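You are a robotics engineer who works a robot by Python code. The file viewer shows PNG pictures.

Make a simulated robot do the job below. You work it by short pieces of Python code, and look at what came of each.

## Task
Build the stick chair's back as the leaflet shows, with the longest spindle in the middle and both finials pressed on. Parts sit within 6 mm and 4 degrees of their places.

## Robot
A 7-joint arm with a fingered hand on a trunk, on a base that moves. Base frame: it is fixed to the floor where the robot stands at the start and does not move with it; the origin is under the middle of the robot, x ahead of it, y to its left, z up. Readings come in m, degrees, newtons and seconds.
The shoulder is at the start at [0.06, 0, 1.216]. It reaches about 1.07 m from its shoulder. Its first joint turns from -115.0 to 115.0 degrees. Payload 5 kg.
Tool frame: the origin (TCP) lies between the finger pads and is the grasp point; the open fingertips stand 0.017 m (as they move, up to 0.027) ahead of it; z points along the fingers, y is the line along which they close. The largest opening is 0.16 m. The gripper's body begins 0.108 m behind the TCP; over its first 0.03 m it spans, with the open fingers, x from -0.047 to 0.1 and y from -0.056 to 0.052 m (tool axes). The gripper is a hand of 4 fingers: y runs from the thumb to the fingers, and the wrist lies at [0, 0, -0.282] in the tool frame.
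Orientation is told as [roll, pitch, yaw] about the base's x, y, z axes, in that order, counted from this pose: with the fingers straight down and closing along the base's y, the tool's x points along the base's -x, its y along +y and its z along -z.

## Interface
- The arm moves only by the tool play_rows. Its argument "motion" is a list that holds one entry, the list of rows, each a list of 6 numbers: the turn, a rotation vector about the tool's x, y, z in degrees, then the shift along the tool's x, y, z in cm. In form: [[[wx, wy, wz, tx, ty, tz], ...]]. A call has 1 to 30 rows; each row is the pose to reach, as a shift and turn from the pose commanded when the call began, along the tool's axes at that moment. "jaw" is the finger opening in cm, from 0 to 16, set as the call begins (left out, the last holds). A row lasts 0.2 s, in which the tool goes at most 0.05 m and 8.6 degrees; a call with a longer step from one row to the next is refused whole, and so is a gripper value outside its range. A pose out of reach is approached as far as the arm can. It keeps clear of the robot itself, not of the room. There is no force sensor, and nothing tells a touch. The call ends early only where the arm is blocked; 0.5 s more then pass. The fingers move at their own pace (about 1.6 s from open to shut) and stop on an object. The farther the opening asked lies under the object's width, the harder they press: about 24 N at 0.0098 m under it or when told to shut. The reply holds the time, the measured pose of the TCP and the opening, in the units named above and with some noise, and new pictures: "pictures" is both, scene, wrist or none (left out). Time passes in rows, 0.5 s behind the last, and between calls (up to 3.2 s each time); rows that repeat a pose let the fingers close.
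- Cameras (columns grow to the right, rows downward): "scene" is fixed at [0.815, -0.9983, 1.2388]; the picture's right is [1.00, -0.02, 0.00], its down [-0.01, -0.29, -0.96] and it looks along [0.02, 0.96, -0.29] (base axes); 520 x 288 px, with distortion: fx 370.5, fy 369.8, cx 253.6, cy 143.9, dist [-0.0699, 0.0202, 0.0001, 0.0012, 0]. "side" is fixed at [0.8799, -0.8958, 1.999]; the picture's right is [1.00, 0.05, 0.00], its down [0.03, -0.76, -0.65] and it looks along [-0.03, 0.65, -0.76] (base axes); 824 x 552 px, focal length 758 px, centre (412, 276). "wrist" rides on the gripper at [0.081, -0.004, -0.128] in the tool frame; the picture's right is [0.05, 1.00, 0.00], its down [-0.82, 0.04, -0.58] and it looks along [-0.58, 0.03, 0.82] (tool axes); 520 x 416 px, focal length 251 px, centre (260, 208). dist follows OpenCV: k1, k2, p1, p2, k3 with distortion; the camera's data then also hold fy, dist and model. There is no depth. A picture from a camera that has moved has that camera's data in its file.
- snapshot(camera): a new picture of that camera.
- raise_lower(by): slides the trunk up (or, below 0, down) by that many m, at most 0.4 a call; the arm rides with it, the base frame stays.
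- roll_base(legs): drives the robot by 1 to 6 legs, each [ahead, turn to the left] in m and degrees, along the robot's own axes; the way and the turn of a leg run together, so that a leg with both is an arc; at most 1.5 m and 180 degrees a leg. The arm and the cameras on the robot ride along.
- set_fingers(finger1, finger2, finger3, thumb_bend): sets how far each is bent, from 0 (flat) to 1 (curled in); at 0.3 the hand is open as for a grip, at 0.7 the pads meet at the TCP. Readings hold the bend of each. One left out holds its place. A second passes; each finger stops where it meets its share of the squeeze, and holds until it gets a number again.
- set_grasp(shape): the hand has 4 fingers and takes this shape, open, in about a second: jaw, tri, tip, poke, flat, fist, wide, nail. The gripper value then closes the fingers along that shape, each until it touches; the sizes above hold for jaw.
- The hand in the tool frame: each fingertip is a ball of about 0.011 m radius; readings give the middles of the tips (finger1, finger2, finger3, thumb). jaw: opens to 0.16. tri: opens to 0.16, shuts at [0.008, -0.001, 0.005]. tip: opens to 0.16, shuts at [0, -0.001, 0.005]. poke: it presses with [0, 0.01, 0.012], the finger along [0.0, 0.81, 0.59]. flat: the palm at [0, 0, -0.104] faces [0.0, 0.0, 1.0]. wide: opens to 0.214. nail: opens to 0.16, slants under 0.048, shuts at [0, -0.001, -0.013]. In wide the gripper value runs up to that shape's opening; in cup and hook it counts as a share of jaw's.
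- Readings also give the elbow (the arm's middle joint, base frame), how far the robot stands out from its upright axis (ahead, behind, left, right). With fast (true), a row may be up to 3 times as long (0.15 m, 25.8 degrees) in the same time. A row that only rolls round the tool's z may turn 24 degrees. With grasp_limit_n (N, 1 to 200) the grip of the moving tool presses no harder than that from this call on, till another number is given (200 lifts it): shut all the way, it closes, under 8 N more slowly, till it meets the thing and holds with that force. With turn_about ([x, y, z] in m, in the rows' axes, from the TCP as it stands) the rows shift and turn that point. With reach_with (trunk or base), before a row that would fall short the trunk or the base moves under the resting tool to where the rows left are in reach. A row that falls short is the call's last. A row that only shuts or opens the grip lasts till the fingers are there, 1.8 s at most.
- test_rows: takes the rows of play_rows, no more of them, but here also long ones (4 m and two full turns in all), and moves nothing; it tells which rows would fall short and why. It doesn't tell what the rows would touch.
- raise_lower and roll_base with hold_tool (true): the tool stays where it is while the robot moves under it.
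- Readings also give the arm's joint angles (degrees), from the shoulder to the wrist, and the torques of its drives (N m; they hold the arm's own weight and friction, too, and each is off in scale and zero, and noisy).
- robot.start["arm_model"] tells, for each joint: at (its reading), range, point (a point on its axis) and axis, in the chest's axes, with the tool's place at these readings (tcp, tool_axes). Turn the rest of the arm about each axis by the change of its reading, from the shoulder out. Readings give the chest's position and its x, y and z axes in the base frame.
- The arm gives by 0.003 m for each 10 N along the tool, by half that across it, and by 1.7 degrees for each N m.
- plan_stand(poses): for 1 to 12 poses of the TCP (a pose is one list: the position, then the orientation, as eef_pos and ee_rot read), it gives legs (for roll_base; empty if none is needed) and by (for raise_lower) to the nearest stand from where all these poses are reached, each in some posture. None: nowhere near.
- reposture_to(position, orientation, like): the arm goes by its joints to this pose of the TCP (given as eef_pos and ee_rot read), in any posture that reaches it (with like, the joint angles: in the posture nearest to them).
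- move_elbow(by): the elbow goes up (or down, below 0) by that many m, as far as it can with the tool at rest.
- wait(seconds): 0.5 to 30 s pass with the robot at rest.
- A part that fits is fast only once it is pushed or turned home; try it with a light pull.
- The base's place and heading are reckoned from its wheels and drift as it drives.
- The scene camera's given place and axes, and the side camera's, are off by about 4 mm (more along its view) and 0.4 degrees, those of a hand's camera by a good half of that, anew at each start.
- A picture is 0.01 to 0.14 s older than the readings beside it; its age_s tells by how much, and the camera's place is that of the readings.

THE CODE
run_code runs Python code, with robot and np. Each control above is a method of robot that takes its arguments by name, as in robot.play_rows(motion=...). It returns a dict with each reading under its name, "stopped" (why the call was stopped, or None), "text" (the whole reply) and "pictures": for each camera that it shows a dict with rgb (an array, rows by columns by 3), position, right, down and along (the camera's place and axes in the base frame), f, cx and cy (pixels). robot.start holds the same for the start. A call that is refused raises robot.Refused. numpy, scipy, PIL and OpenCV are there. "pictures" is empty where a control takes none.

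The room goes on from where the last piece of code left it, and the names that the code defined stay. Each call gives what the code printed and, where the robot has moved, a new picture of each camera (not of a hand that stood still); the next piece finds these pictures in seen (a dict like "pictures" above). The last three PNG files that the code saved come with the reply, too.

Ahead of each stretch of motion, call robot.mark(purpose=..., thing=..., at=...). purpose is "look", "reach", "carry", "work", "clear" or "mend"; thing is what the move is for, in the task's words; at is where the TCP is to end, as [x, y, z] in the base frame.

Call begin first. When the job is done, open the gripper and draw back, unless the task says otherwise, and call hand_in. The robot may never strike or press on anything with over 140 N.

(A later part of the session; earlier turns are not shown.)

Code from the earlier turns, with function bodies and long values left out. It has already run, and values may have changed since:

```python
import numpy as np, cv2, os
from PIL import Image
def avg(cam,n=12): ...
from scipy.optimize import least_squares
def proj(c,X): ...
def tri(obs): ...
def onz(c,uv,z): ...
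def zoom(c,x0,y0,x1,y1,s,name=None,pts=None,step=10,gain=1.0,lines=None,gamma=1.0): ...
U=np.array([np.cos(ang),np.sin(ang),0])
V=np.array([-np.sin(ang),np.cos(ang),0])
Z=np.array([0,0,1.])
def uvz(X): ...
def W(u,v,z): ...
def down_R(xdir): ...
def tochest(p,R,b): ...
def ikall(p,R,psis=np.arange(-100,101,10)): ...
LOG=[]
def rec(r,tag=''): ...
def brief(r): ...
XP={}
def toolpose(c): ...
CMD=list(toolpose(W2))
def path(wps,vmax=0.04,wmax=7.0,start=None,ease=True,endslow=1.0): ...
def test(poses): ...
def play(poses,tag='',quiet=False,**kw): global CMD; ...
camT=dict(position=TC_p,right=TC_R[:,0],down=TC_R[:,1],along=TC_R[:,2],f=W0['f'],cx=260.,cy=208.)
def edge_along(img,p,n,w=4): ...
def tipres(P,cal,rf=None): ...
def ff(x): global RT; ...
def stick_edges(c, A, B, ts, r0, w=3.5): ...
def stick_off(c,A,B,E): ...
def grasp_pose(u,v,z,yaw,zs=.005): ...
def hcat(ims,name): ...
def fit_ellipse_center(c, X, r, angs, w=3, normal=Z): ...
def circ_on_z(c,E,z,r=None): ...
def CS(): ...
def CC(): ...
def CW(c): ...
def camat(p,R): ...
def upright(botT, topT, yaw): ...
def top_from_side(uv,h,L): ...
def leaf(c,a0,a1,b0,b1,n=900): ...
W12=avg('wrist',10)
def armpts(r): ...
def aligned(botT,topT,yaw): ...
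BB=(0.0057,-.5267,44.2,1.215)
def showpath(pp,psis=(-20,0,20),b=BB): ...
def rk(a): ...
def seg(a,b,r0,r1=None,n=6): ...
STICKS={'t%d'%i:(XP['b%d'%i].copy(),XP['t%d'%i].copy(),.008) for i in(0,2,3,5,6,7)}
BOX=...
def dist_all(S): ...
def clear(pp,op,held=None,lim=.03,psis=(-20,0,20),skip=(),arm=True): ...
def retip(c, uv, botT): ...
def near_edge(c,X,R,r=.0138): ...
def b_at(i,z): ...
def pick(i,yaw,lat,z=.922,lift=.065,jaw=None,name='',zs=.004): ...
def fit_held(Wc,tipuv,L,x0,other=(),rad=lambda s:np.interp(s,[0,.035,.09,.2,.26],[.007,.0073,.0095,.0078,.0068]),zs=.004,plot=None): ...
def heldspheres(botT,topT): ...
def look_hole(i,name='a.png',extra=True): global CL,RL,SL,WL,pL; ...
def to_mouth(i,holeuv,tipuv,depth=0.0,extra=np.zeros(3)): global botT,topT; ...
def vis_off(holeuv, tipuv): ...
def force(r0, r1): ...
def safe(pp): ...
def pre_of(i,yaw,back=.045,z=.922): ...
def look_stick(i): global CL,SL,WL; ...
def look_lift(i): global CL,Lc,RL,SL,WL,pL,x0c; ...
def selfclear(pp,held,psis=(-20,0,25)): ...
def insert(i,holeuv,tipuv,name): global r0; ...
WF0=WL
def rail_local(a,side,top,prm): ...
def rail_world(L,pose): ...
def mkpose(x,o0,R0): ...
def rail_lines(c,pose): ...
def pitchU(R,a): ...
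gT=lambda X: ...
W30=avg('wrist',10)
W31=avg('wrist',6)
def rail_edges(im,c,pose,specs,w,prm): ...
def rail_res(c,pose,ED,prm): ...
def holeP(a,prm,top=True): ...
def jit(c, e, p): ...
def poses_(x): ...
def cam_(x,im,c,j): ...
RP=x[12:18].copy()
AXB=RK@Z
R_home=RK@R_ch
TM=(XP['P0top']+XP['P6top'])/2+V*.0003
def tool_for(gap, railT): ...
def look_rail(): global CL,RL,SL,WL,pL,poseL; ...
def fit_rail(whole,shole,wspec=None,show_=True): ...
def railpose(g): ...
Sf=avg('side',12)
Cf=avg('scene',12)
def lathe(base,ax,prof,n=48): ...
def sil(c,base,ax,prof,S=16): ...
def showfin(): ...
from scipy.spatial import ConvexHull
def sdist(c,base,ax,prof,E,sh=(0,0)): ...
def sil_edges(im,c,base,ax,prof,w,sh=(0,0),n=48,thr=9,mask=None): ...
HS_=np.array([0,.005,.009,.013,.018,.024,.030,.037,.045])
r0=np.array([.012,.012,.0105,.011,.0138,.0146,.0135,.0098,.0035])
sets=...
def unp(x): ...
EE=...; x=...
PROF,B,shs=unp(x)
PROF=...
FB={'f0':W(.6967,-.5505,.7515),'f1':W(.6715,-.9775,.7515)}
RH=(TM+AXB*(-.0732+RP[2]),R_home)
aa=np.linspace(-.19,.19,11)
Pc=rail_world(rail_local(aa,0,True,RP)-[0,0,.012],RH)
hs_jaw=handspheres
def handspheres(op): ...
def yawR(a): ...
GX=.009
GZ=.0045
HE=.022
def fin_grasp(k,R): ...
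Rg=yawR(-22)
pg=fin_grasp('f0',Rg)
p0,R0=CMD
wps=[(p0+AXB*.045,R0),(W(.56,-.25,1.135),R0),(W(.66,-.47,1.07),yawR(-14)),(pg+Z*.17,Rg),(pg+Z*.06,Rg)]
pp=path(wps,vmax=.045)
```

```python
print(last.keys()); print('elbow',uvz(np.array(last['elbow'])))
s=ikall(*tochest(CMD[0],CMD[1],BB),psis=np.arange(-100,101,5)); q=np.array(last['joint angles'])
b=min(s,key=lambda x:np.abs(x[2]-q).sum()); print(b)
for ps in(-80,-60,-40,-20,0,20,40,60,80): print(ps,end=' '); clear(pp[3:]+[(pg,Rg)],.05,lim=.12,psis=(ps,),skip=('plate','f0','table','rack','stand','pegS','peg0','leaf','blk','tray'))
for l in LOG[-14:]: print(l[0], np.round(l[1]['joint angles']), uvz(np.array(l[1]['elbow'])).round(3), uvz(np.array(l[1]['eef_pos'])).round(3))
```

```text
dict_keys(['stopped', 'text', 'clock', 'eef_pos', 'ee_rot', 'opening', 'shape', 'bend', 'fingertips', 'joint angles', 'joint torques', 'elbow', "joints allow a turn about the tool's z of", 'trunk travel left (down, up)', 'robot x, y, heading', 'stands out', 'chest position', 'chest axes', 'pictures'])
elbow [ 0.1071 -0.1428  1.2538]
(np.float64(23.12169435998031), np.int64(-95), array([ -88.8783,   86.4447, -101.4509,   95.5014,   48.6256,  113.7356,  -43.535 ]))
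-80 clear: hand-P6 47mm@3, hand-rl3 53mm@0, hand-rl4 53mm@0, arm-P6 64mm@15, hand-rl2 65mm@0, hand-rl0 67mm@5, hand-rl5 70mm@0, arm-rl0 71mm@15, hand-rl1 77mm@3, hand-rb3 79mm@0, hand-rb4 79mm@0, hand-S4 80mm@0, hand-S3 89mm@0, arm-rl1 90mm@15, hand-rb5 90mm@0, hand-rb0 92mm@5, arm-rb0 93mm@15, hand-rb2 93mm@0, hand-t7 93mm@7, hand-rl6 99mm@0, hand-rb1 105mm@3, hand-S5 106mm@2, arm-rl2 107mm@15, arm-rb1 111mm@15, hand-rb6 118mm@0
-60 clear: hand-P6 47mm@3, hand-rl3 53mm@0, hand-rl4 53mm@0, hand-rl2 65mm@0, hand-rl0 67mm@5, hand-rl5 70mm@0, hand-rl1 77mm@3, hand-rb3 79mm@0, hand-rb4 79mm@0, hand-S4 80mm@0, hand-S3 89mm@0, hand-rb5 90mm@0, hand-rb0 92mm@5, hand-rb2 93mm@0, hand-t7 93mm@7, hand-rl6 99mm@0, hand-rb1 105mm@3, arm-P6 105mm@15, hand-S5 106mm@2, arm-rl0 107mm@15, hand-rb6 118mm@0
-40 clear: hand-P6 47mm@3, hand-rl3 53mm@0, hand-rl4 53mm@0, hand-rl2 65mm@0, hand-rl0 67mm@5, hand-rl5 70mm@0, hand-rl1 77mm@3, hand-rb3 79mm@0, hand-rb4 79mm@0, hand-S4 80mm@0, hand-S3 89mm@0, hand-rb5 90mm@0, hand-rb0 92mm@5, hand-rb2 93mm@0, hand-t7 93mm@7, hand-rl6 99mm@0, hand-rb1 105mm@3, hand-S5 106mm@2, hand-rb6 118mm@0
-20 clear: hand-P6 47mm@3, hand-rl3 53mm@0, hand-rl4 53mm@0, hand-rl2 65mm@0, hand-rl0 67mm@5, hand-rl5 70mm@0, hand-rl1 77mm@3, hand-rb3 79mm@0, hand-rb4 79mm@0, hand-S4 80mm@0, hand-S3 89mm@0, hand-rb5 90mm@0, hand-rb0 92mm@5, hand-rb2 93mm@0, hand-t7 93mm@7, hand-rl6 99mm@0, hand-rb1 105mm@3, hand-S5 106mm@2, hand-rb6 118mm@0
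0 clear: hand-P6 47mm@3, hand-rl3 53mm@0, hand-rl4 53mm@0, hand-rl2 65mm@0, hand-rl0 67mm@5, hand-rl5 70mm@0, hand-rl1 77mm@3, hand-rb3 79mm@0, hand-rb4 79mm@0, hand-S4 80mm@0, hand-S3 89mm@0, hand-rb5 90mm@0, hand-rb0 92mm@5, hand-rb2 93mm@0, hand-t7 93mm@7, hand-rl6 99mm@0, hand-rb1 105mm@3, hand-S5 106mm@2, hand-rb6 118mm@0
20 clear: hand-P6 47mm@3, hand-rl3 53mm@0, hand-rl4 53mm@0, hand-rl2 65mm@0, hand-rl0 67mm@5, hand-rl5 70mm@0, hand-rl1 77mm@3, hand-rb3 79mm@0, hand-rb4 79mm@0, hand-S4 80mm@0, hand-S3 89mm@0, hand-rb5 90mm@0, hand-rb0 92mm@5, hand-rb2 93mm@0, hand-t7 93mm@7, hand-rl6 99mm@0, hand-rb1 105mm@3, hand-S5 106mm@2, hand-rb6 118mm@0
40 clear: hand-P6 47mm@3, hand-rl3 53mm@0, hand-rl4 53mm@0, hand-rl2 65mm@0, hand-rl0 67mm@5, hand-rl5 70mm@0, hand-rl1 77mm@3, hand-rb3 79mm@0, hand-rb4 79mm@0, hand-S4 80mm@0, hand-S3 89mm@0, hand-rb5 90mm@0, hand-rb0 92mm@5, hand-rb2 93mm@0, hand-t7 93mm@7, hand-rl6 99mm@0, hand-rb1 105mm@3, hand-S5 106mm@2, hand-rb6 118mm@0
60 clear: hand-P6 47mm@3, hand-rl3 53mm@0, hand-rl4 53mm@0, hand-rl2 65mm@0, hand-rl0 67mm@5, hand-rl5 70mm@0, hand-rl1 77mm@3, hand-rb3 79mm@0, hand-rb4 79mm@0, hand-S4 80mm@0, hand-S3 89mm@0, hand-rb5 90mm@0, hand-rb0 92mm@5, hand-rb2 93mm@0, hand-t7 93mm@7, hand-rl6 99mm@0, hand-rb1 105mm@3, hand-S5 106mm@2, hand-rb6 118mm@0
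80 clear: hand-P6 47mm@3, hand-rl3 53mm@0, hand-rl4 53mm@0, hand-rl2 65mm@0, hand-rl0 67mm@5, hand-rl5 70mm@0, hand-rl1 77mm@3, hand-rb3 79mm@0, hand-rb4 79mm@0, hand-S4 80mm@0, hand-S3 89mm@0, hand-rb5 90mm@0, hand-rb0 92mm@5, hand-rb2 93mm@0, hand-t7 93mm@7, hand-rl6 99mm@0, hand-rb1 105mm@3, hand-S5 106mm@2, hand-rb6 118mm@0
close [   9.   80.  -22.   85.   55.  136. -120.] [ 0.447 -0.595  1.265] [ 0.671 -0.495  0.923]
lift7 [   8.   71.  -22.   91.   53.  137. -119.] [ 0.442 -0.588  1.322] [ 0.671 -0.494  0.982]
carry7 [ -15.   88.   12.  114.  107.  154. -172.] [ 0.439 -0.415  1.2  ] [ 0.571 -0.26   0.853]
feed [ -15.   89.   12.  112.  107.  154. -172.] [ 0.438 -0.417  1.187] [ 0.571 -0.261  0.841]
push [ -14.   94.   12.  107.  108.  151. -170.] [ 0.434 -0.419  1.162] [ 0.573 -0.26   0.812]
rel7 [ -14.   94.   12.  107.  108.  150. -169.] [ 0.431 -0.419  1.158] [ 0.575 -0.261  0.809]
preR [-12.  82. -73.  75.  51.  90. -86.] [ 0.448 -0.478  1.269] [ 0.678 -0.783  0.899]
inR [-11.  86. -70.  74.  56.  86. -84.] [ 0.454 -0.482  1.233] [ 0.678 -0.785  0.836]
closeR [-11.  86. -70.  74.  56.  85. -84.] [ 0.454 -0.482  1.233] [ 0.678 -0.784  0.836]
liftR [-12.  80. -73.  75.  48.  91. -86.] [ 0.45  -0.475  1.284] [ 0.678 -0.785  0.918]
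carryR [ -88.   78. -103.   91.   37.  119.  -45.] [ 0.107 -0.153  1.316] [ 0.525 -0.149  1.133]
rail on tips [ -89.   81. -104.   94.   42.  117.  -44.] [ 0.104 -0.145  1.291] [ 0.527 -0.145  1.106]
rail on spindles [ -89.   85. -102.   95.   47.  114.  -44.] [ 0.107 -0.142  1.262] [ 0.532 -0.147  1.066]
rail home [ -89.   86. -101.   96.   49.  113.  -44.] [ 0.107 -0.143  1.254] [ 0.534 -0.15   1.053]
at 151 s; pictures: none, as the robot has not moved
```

```python
for dz in(.17,.12,.06,0):
    for ps in(-90,-105,-120): print(dz,ps,end=' '); clear([(pg+Z*dz,Rg)],.05,lim=.07,psis=(ps,),skip=('plate','f0','table','rack','stand','pegS','peg0','leaf','blk','tray'))
```

```text
0.17 -90 clear: 
0.17 -105 clear: 
0.17 -120 clear: 
0.12 -90 clear: 
0.12 -105 clear: 
0.12 -120 clear: arm-P6 61mm@0
0.06 -90 clear: 
0.06 -105 clear: arm-P6 55mm@0, arm-rl0 64mm@0
0.06 -120 clear: arm-rl0 56mm@0, arm-P6 58mm@0, arm-rl1 68mm@0
0 -90 clear: arm-P6 51mm@0, arm-rl0 57mm@0
0 -105 clear: arm-rl0 46mm@0, arm-P6 48mm@0, arm-rl1 59mm@0, arm-rb0 62mm@0
0 -120 clear: arm-rl0 52mm@0, arm-rb0 60mm@0, arm-P6 65mm@0, arm-rl1 68mm@0
at 151 s; pictures: none, as the robot has not moved
```

```python
robot.mark(purpose='clear',thing='crest rail',at=[float(x) for x in CMD[0]+AXB*.045])
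r=rec(robot.set_grasp(shape='tri'),'relR'); brief(r); r_rel=r
Wrel=avg('wrist',4); Srel=avg('side',4); Crel=avg('scene',4)
assert r['stopped'] is None
robot.mark(purpose='reach',thing='finial',at=[float(x) for x in pg])
safe(pp)
r=play(pp,'preF0',jaw=5.2)
WA=avg('wrist',8); SA=avg('side',8); CA=avg('scene',8)
c=CW(WA); u,v=proj(c,[FB['f0']+Z*HE])[0]
zoom(WA,u-90,v-80,u+90,v+80,5,'a.png',lines=[sil(c,FB['f0'],Z,PROF)],gamma=.7)
tips=[XP['P0top'],XP['P6top']]
hcat([zoom(SA,195,70,350,230,6,lines=rail_lines(CS(),RH),pts=proj(CS(),tips)),zoom(CA,120,70,215,135,10,lines=rail_lines(CC(),RH),pts=proj(CC(),tips))],'b.png')
print(uvz(np.array(r['elbow'])))
```

```text
stopped None t 151.9 pos [0.4896, 0.2607, 1.0463] uvz [ 0.5346 -0.1479  1.0463] rot [8.4, -0.1, -47.0] open 0.1587 
 q [-89.2, 86.8, -101.2, 96.1, 49.2, 113.0, -43.4] tq [-1.08, -26.59, -17.1, -0.33, 0.17, -0.07, -0.27] 
 tips [[0.0305, 0.0862, 0.0079], [-0.0009, 0.0805, 0.0099], [-0.0306, 0.121, -0.0111], [-0.0001, -0.0872, 0.0072]] chest [0.3671, -0.3779, 1.2209] base [0.3667, -0.378, 44.2]
stopped None t 156.0 pos [0.8862, 0.0729, 0.84] uvz [ 0.693  -0.5571  0.84  ] rot [-0.1, -0.1, -68.5] open 0.0511 
 q [-38.4, 95.8, -82.9, 83.1, 64.5, 99.0, -53.1] tq [-1.1, -29.84, -16.59, 1.66, 0.19, 0.08, -0.33] 
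 tips [[0.03, 0.0364, 0.0056], [0.0002, 0.0361, 0.0066], [-0.0296, 0.1247, -0.0147], [-0.0006, -0.0389, 0.0041]] chest [0.3671, -0.3775, 1.2205] base [0.3667, -0.378, 44.2]
 err uvz mm [0.2  1.36 2.25] rot uvz deg [ 0.05  0.14 -0.04] 
[ 0.3887 -0.3115  1.1773]
at 156 s; pictures: scene, wrist, side, a.png, b.png
```

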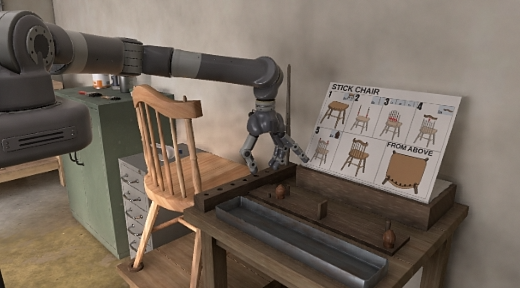

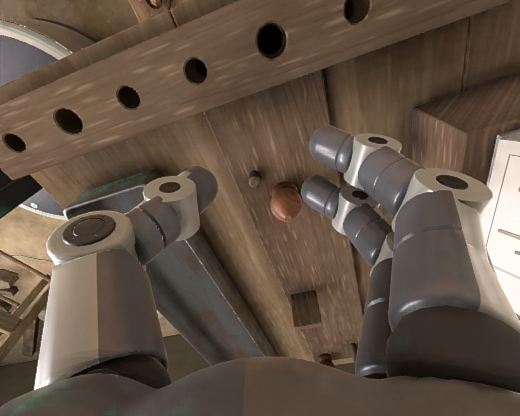

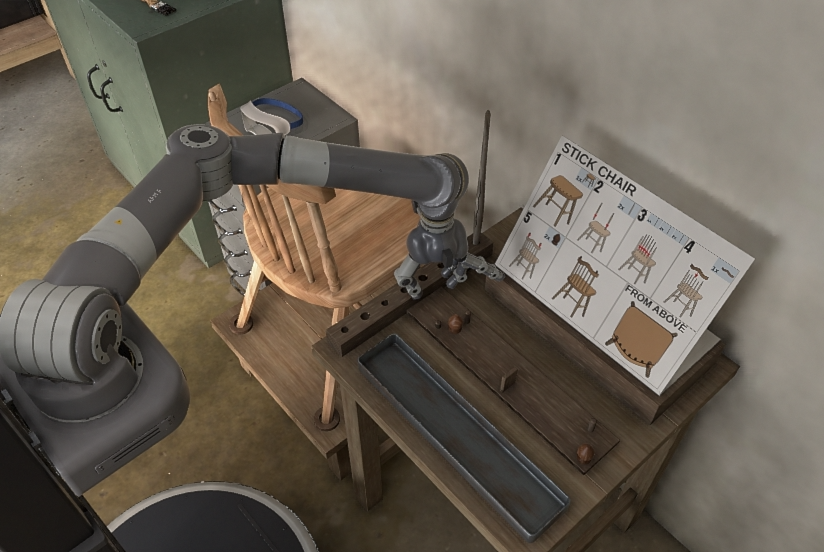

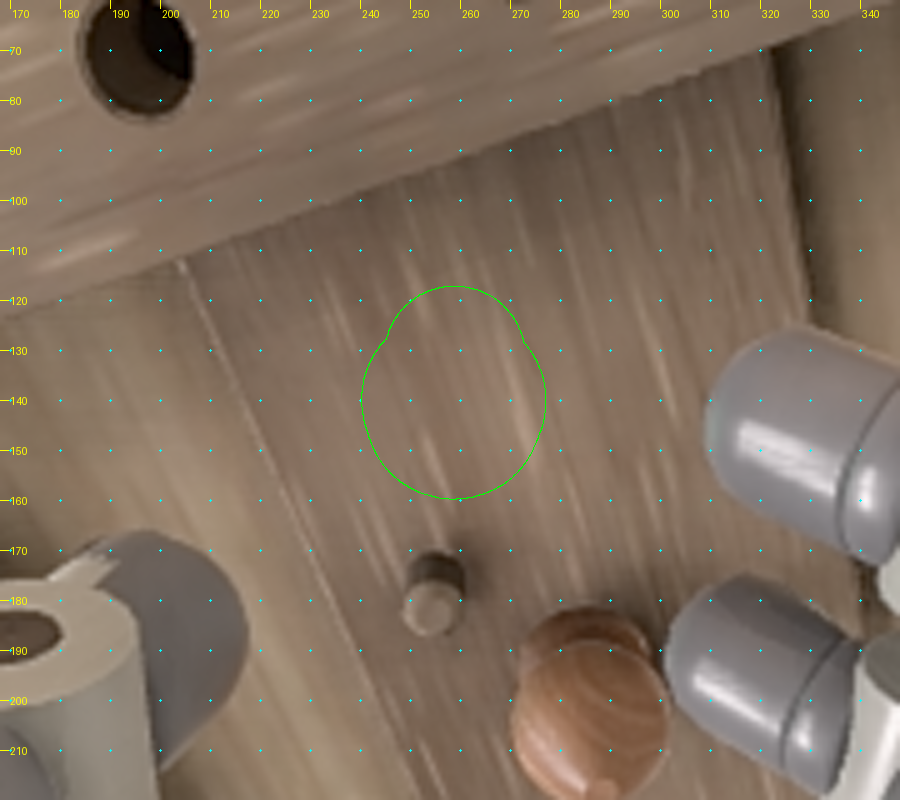

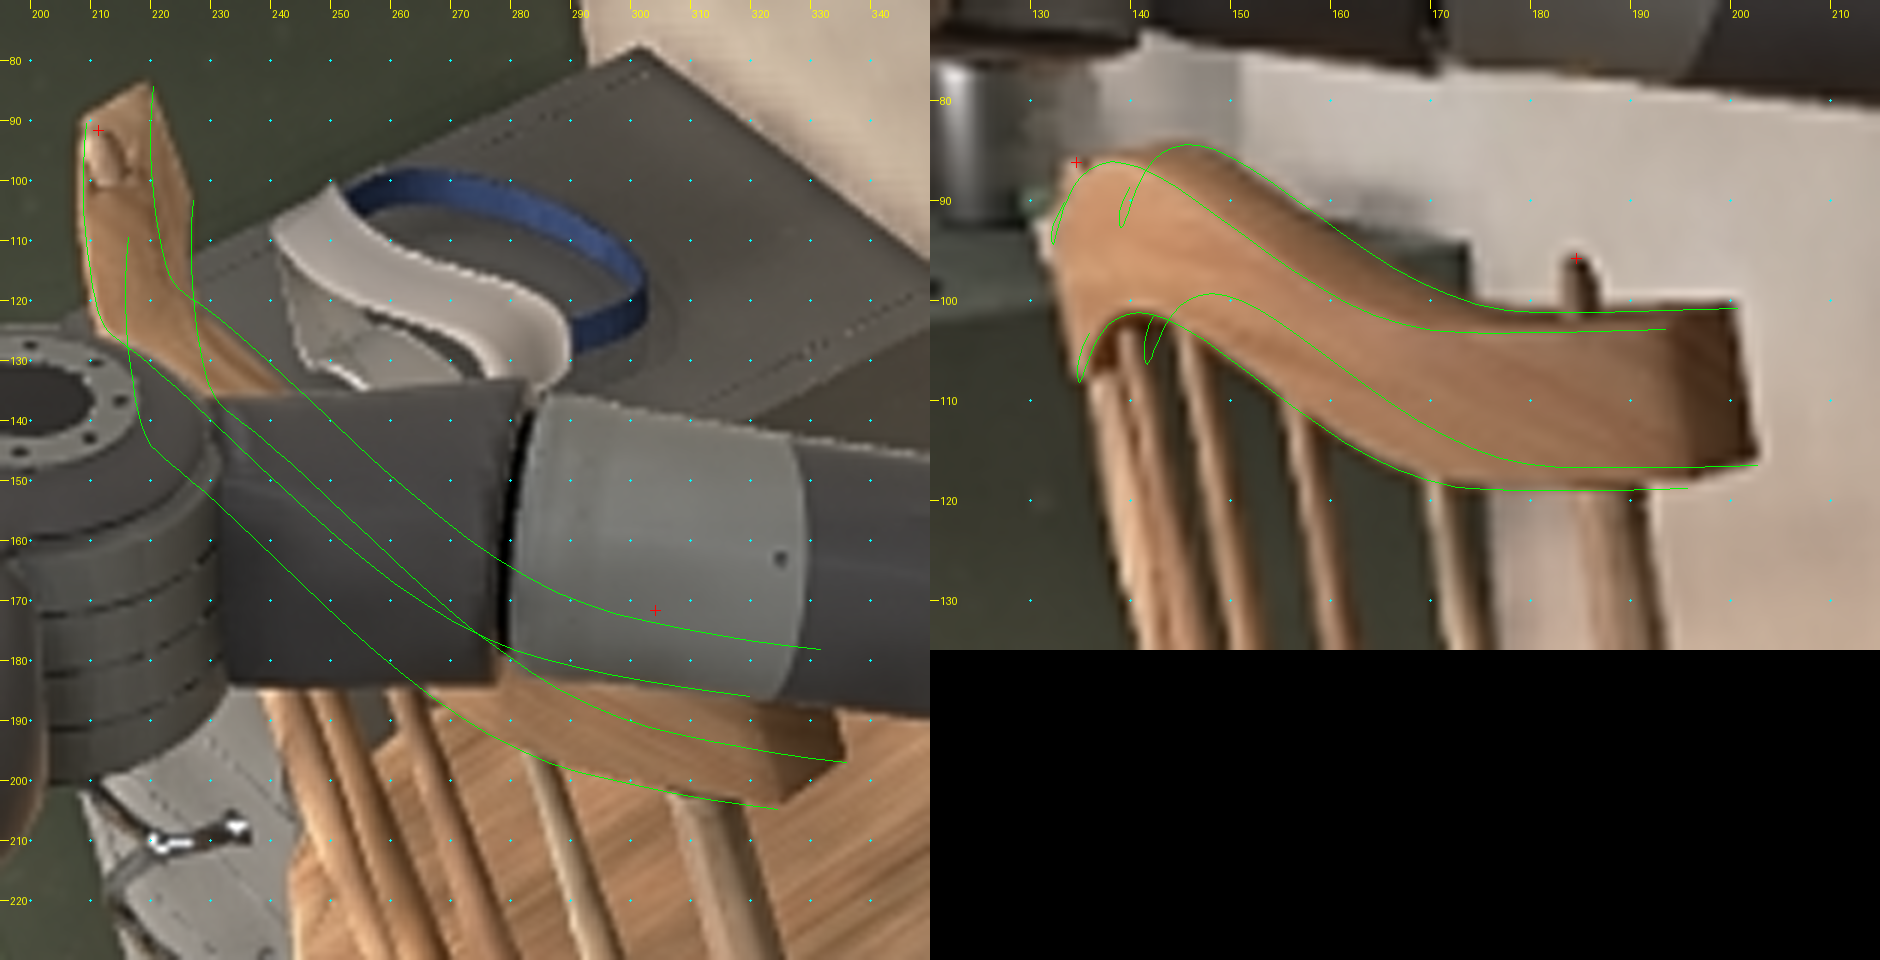

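```python
hcat([zoom(x,395,270,495,370,6,gamma=.6) for x in(Sf,Srel,SA)],'a.png')
d=np.abs(SA['rgbf']-Sf['rgbf']).mean(2); d2=np.abs(CA['rgbf']-Cf['rgbf']).mean(2)
Image.fromarray(np.clip(d*5,0,255).astype(np.uint8)).resize((1236,828)).save('b.png')
hcat([zoom(WA,230,150,340,250,7,gamma=.7),zoom(CA,250,165,310,220,13,gamma=.6)],'c.png')
X,e=tri([(CS(),np.array((456,322.5))),(CC(),np.array((281,191.5))),(CW(WA),np.array((286,203.5)))]); print(uvz(X),e, np.linalg.norm((X-FB['f0'])[:2]))
```

```text
[ 0.7006 -0.6165  0.7725] [array([ 0.25, -0.12]), array([-0.16,  0.11]), array([-0.08, -0.  ])] 0.06614961168036623
at 156 s; pictures: a.png, b.png, c.png
```

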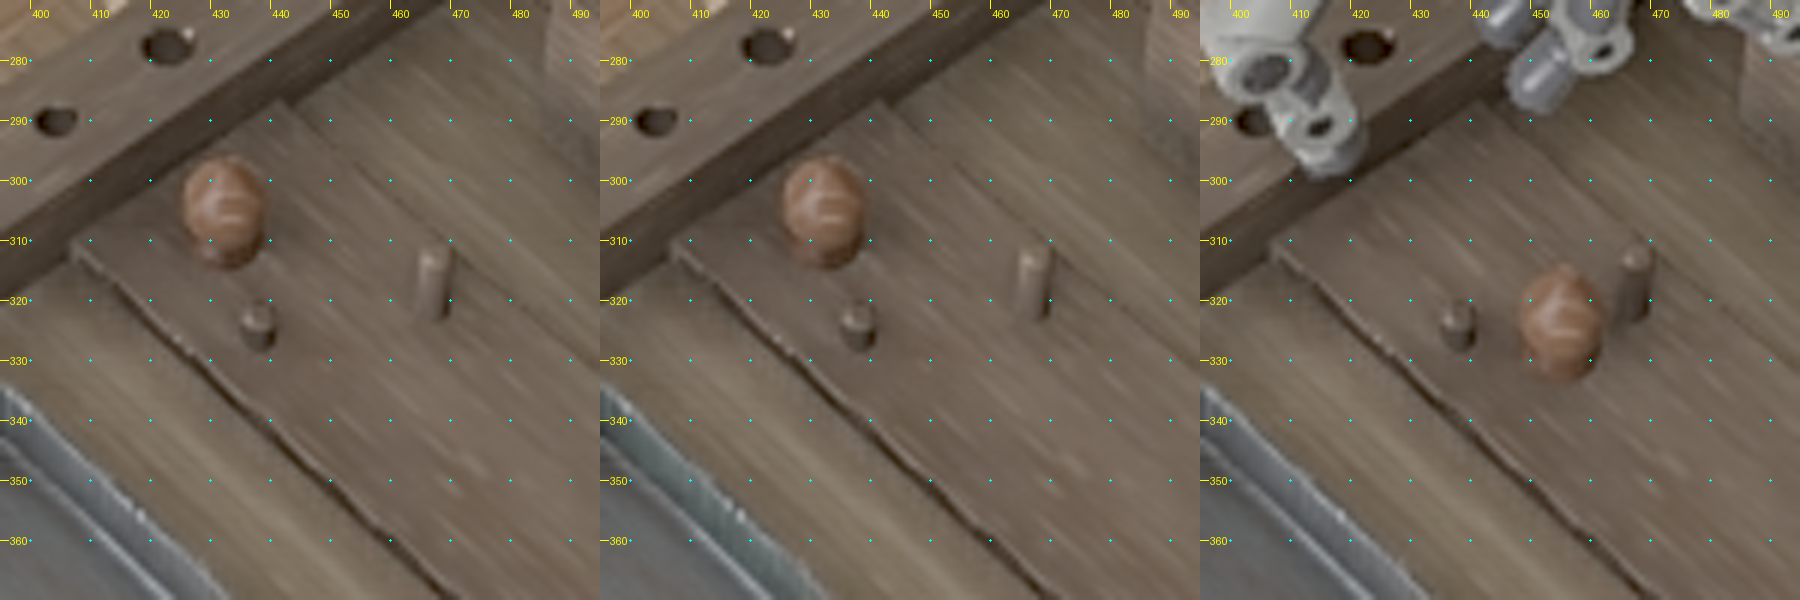

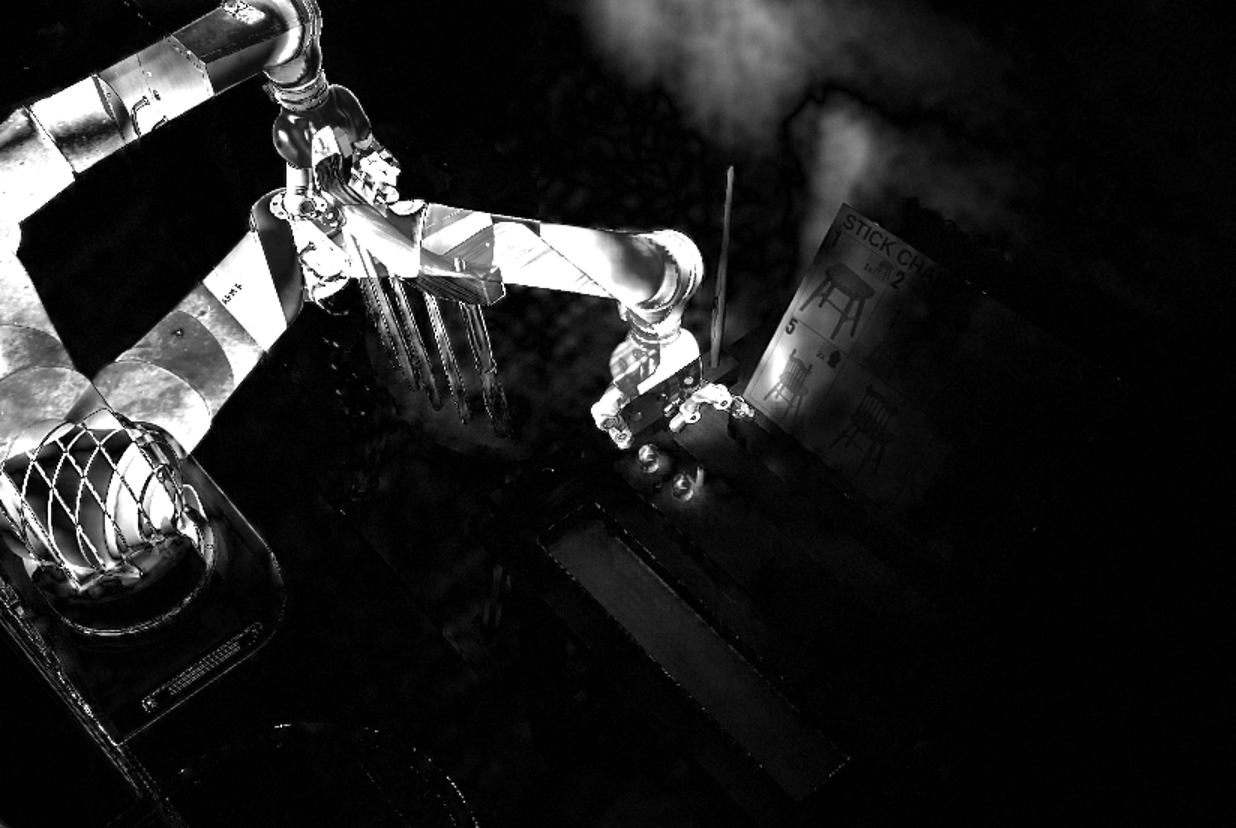

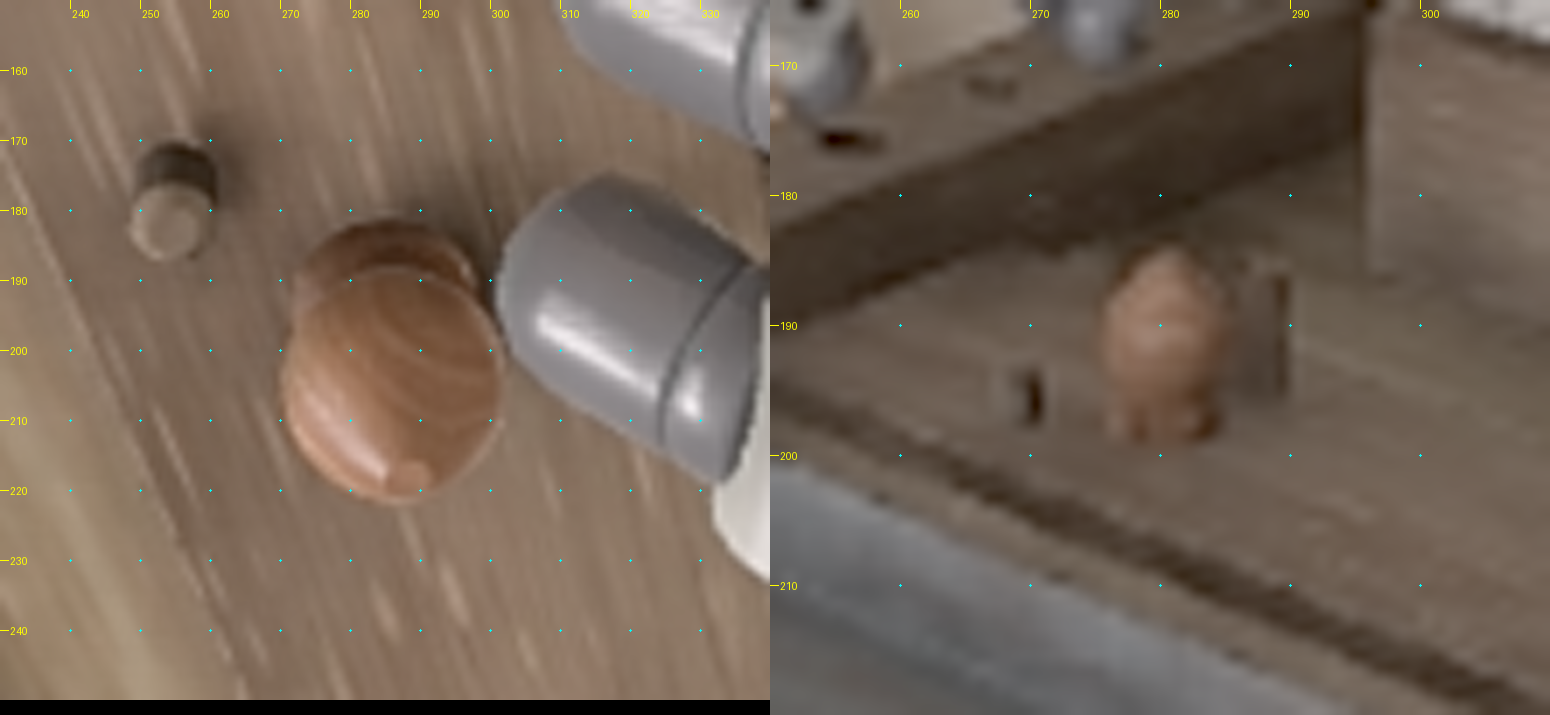

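```python
def fit_fin(sets,base,ax=Z,free_ax=False,fixz=False,ws=(2.5,2,1.5),sig_ax=6,verbose=True):
    # sets: (image, camera, sigma px, mask)
    ax0=ax/np.linalg.norm(ax); e1=np.cross(V,ax0); e1/=np.linalg.norm(e1); e2=np.cross(ax0,e1); c0=base+ax0*HE
    def un(x):
        a=ax0+e1*np.radians(x[3])+e2*np.radians(x[4]); a/=np.linalg.norm(a); return c0+x[:3]*1e-3-a*HE,a
    x=np.zeros(5)
    for w in ws:
        b,a=un(x); EE=[sil_edges(im,c,b,a,PROF,w,n=64,mask=m) for im,c,sg,m in sets]
        def f(x):
            b,a=un(x); return np.concatenate([[x[2]/(.3 if fixz else 20)],x[3:]/(sig_ax if free_ax else .01)]+[sdist(c,b,a,PROF,E)/sg for (im,c,sg,m),E in zip(sets,EE) if len(E)])
        s=least_squares(f,x+1e-3,loss='soft_l1',max_nfev=15,diff_step=None); x=s.x
    b,a=un(x)
    if verbose: print('x',x.round(2),'sd',np.sqrt(np.diag(np.linalg.inv(s.jac.T@s.jac))).round(2),[ (len(E),round(float(np.median(np.abs(sdist(c,b,a,PROF,E)))),2)) for (im,c,sg,m),E in zip(sets,EE) if len(E)])
    return b,a,EE
b0=W(.7006,-.6165,.7515)
for ss in([(WA,CW(WA),.4,lambda L:L[:,0]<298)],[(SA,CS(),.6,None),(CA,CC(),.6,None)]):
    b,a,EE=fit_fin(ss,b0,fixz=True); print(uvz(b))
b,a,EE=fit_fin([(WA,CW(WA),.4,lambda L:L[:,0]<298),(SA,CS(),.6,None),(CA,CC(),.6,None)],b0); print(uvz(b))
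pA,RA=toolpose(WA); print('tool now',uvz(pA),uvz(CMD[0]))
c=CW(WA); zoom(WA,230,150,340,250,8,'a.png',gamma=.7,lines=[sil(c,b,Z,PROF),proj(c,lathe(b,Z,PROF)[-1])],pts=np.r_[EE[0],proj(c,[W(.6766,-.5897,.7664)])])
FB['f0']=np.r_[b[:2],.7515]; STICKS['f0']=(FB['f0']+Z*.012,FB['f0']+Z*.030,.0147)
GX=.010
def fin_grasp(k,R): return FB[k]+Z*HE-R@np.array([GX,-.0004,GZ])
for a_ in(45,52,60,68,-100,-110,-120,-130):
    R=yawR(a_); p=fin_grasp('f0',R); print(a_,end=' '); clear([(p,R)],.046,lim=.025,skip=('plate','table','f0'),psis=(-80,)); print('    closed',end=' '); clear([(p,R)],.012,lim=.015,skip=('plate','table','f0'),arm=False)
```

```text
x [-0.   -0.31  0.2  -0.   -0.  ] sd [0.16 0.25 0.37 0.01 0.01] [(49, 0.24)]
[ 0.7004 -0.6167  0.7517]
x [-1.29 -0.85 -0.06 -0.    0.  ] sd [0.22 0.48 0.29 0.01 0.01] [(52, 0.26), (58, 0.3)]
[ 0.6991 -0.6162  0.7514]
x [-0.13 -0.16  0.41 -0.    0.  ] sd [0.11 0.15 0.24 0.01 0.01] [(50, 0.27), (52, 0.39), (56, 0.26)]
[ 0.7004 -0.6165  0.7519]
tool now [ 0.6945 -0.5577  0.8404] [ 0.6943 -0.5592  0.838 ]
45 clear: hand-peg0 3mm@0, hand-stand 3mm@0, hand-pegS 19mm@0
    closed clear: hand-peg0 -5mm@0, hand-stand 3mm@0, hand-pegS 6mm@0
52 clear: hand-peg0 7mm@0, hand-pegS 15mm@0, hand-rack 16mm@0, hand-stand 18mm@0
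    closed clear: hand-peg0 -3mm@0, hand-pegS 3mm@0
60 clear: hand-rack 2mm@0, hand-peg0 11mm@0, hand-pegS 11mm@0
    closed clear: hand-peg0 -0mm@0, hand-pegS 0mm@0, hand-rack 2mm@0
68 clear: hand-rack -10mm@0, hand-pegS 6mm@0, hand-peg0 14mm@0
    closed clear: hand-rack -10mm@0, hand-pegS -2mm@0, hand-peg0 3mm@0
-100 clear: hand-pegS 6mm@0, hand-peg0 19mm@0
    closed clear: hand-pegS 2mm@0, hand-peg0 3mm@0
-110 clear: hand-pegS 11mm@0, hand-tray 15mm@0, hand-peg0 23mm@0
    closed clear: hand-pegS 5mm@0, hand-peg0 7mm@0
-120 clear: hand-tray 6mm@0, hand-pegS 16mm@0, hand-peg0 24mm@0
    closed clear: hand-tray 6mm@0, hand-pegS 8mm@0, hand-peg0 11mm@0
-130 clear: hand-tray 6mm@0, hand-peg0 20mm@0, hand-pegS 21mm@0
    closed clear: hand-tray 6mm@0, hand-pegS 11mm@0, hand-peg0 15mm@0
at 156 s; pictures: a.png
```

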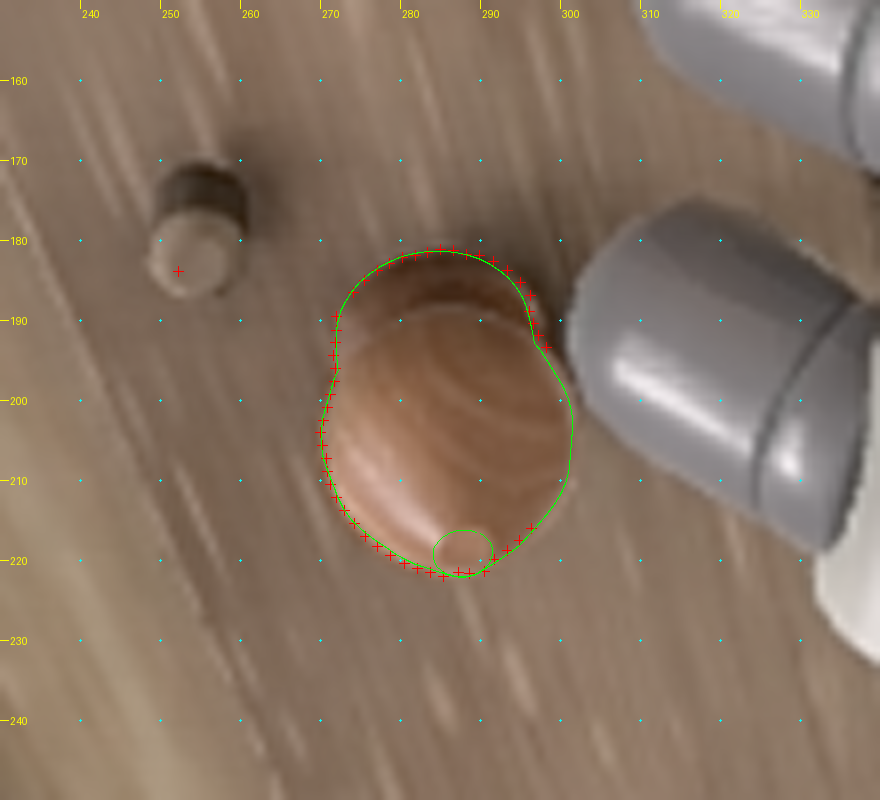

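```python
Rg=yawR(-117); pg=fin_grasp('f0',Rg)
OFF=W(0.0002,0.0012,0.0015)
p0,R0=CMD
wps=[((p0+pg)/2*[1,1,0]+Z*.838,yawR(-70)),(pg-OFF+Z*.036,Rg)]
pp=path(wps,vmax=.045,wmax=8.3); print(len(pp)); clear(pp,.046,lim=.035,psis=(-100,-80,-60)); safe(pp+[(pg,Rg)])
robot.mark(purpose='reach',thing='finial',at=[float(x) for x in pg])
r=play(pp,'preF0b',jaw=4.6)
def look_fin(base,ax=Z,name='a.png'):
    global WA,SA,CA,pA,RA
    WA=avg('wrist',8); SA=avg('side',8); CA=avg('scene',8); pA,RA=toolpose(WA)
def draw_fin(base,ax=Z,name='a.png',pts=None,EE=None,h=70):
    ims=[]
    for i,(im,c,hh) in enumerate(((WA,CW(WA),h),(SA,CS(),28),(CA,CC(),20))):
        u,v=proj(c,[base+ax*HE*.6])[0]; P=[] if pts is None else list(proj(c,pts))
        if EE is not None and i<len(EE): P+=list(EE[i])
        ims.append(zoom(im,u-hh,v-hh,u+hh,v+hh,(800 if i==0 else 560)/(2*hh),gamma=.7,lines=[sil(c,base,ax,PROF),proj(c,lathe(base,ax,PROF)[-1])],pts=P))
    hcat(ims,name)
look_fin(FB['f0']); draw_fin(FB['f0']); print(uvz(np.array(r['elbow'])))
```

```text
14
clear: hand-f0 17mm@13, hand-peg0 30mm@10, hand-stand 32mm@0
stopped None t 160.1 pos [0.9236, 0.0316, 0.8134] uvz [ 0.6917 -0.6128  0.8134] rot [0.2, 0.1, -163.3] open 0.0441 
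 q [-33.1, 108.1, -93.0, 81.0, 73.0, 109.4, 35.0] tq [-0.75, -29.52, -15.84, 5.0, -0.02, 0.13, -0.33] 
 tips [[0.0301, 0.0328, 0.0072], [-0.0006, 0.0328, 0.0064], [-0.0296, 0.1247, -0.0147], [-0.0004, -0.0351, 0.0037]] chest [0.3665, -0.3773, 1.2255] base [0.3667, -0.378, 44.2]
 err uvz mm [1.5  1.86 2.1 ] rot uvz deg [-0.17 -0.04  0.16] 
[ 0.3956 -0.3545  1.1089]
at 160 s; pictures: scene, wrist, side, a.png
```

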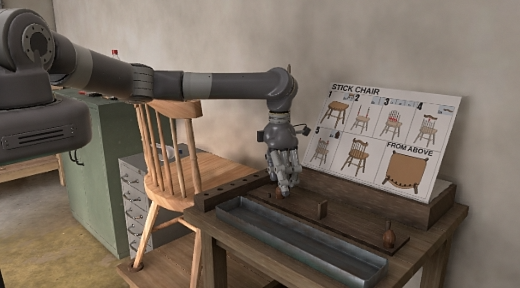

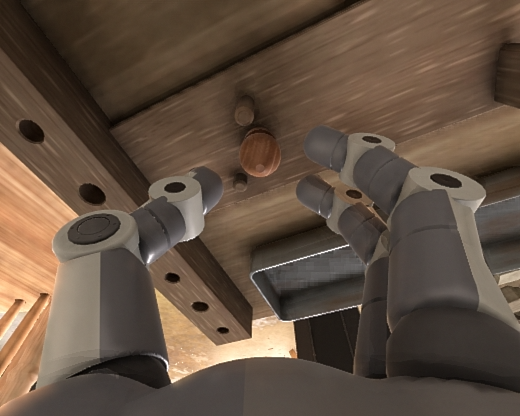

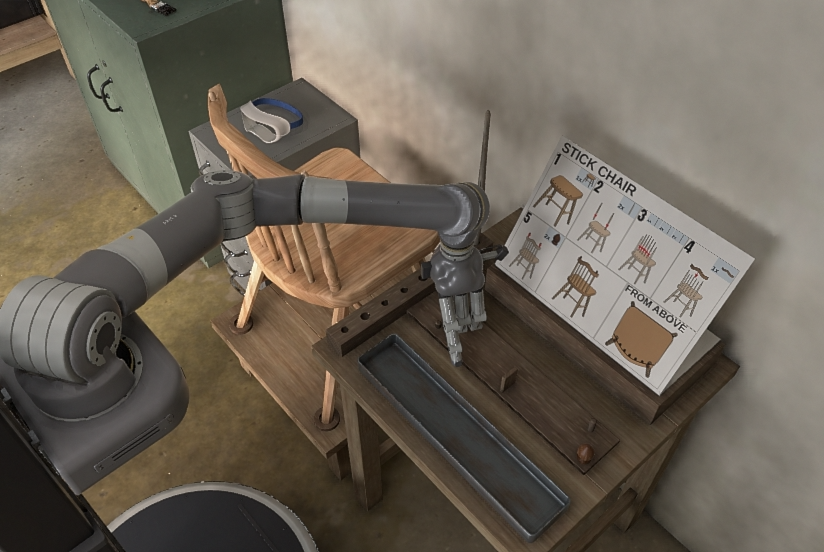

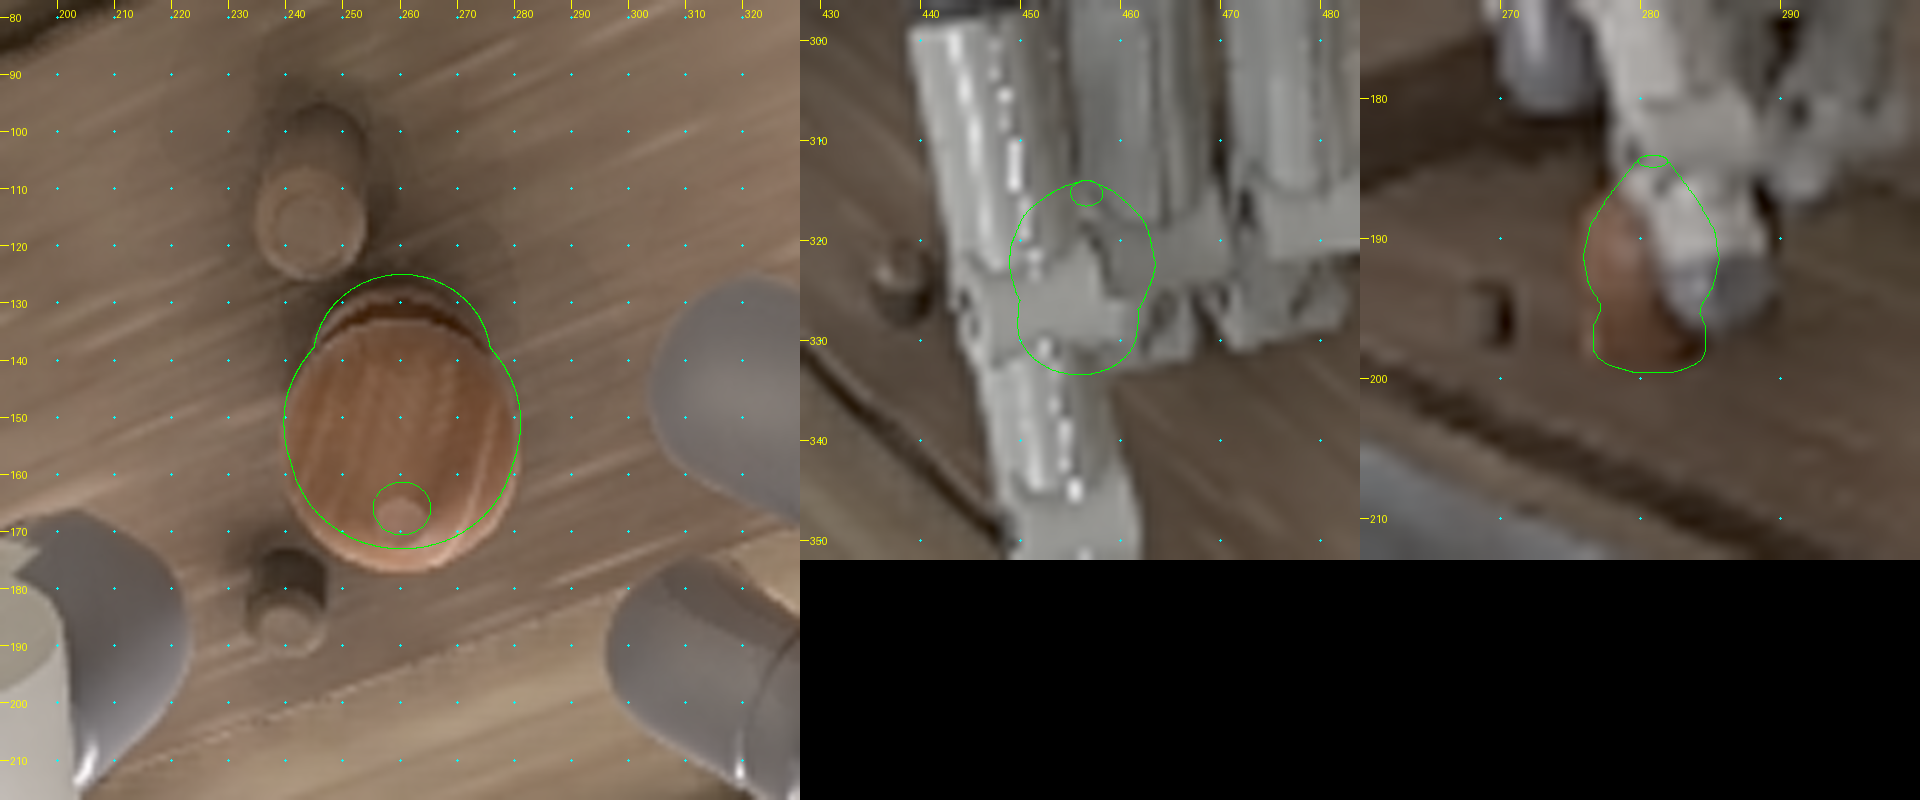

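```python
b,a,EE=fit_fin([(WA,CW(WA),.4,None)],FB['f0']-Rg[:,0]*.002,fixz=True,ws=(3,2,1.5)); print(uvz(b),'in tool',(RA.T@(b+Z*HE-pA)*1000).round(1))
b2,a,EE=fit_fin([(WA,CW(WA),.4,None)],b,fixz=False,ws=(2,1.5)); print(uvz(b2),'in tool',(RA.T@(b2+Z*HE-pA)*1000).round(1))
draw_fin(b2,EE=EE); print(uvz(pA),uvz(CMD[0]))
def psi_now():
    s=ikall(*tochest(CMD[0],CMD[1],BB),psis=np.arange(-140,141,5)); q=np.array(last['joint angles']); return min(s,key=lambda x:np.abs(x[2]-q).sum())[1]
ps=psi_now(); print(ps)
clear([(pg,Rg)],.046,lim=.12,psis=(ps-10,ps,ps+10),skip=('plate','f0','table','rack','stand','pegS','peg0','leaf','blk','tray'))
# fingertips seen in the wrist picture
cT=CW(camT); T=np.array(last['fingertips']); 
def ballsil(c,X,r):
    d=X-c['position']; L=np.linalg.norm(d); d=d/L; e1=np.cross(d,[0,1,0.]); e1/=np.linalg.norm(e1); e2=np.cross(d,e1); t=np.linspace(0,2*np.pi,60)
    return proj(c,X-d*r*r/L+r*np.sqrt(1-r*r/L/L)*(np.outer(np.cos(t),e1)+np.outer(np.sin(t),e2)))
zoom(WA,170,110,370,230,6,'b.png',lines=[ballsil(cT,T[0],.011),ballsil(cT,T[1],.011),ballsil(cT,T[3],.013)])
```

```text
x [-1.28 -0.49  0.01  0.    0.  ] sd [0.13 0.08 0.26 0.01 0.01] [(63, 0.25)]
[ 0.6973 -0.6151  0.7515] in tool [ 5.7  0.8 41.1]
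x [ 0.1  -0.    0.17  0.    0.  ] sd [0.23 0.11 0.53 0.01 0.01] [(63, 0.26)]
[ 0.6974 -0.6152  0.7517] in tool [ 5.8  0.8 40.9]
[ 0.6926 -0.6117  0.8146] [ 0.6911 -0.6135  0.8125]
-105
clear: arm-rl0 65mm@0, arm-P6 67mm@0, arm-rb0 79mm@0, arm-rl1 80mm@0, arm-rb1 93mm@0, arm-rl2 105mm@0, arm-rb2 116mm@0
at 160 s; pictures: a.png, b.png
```

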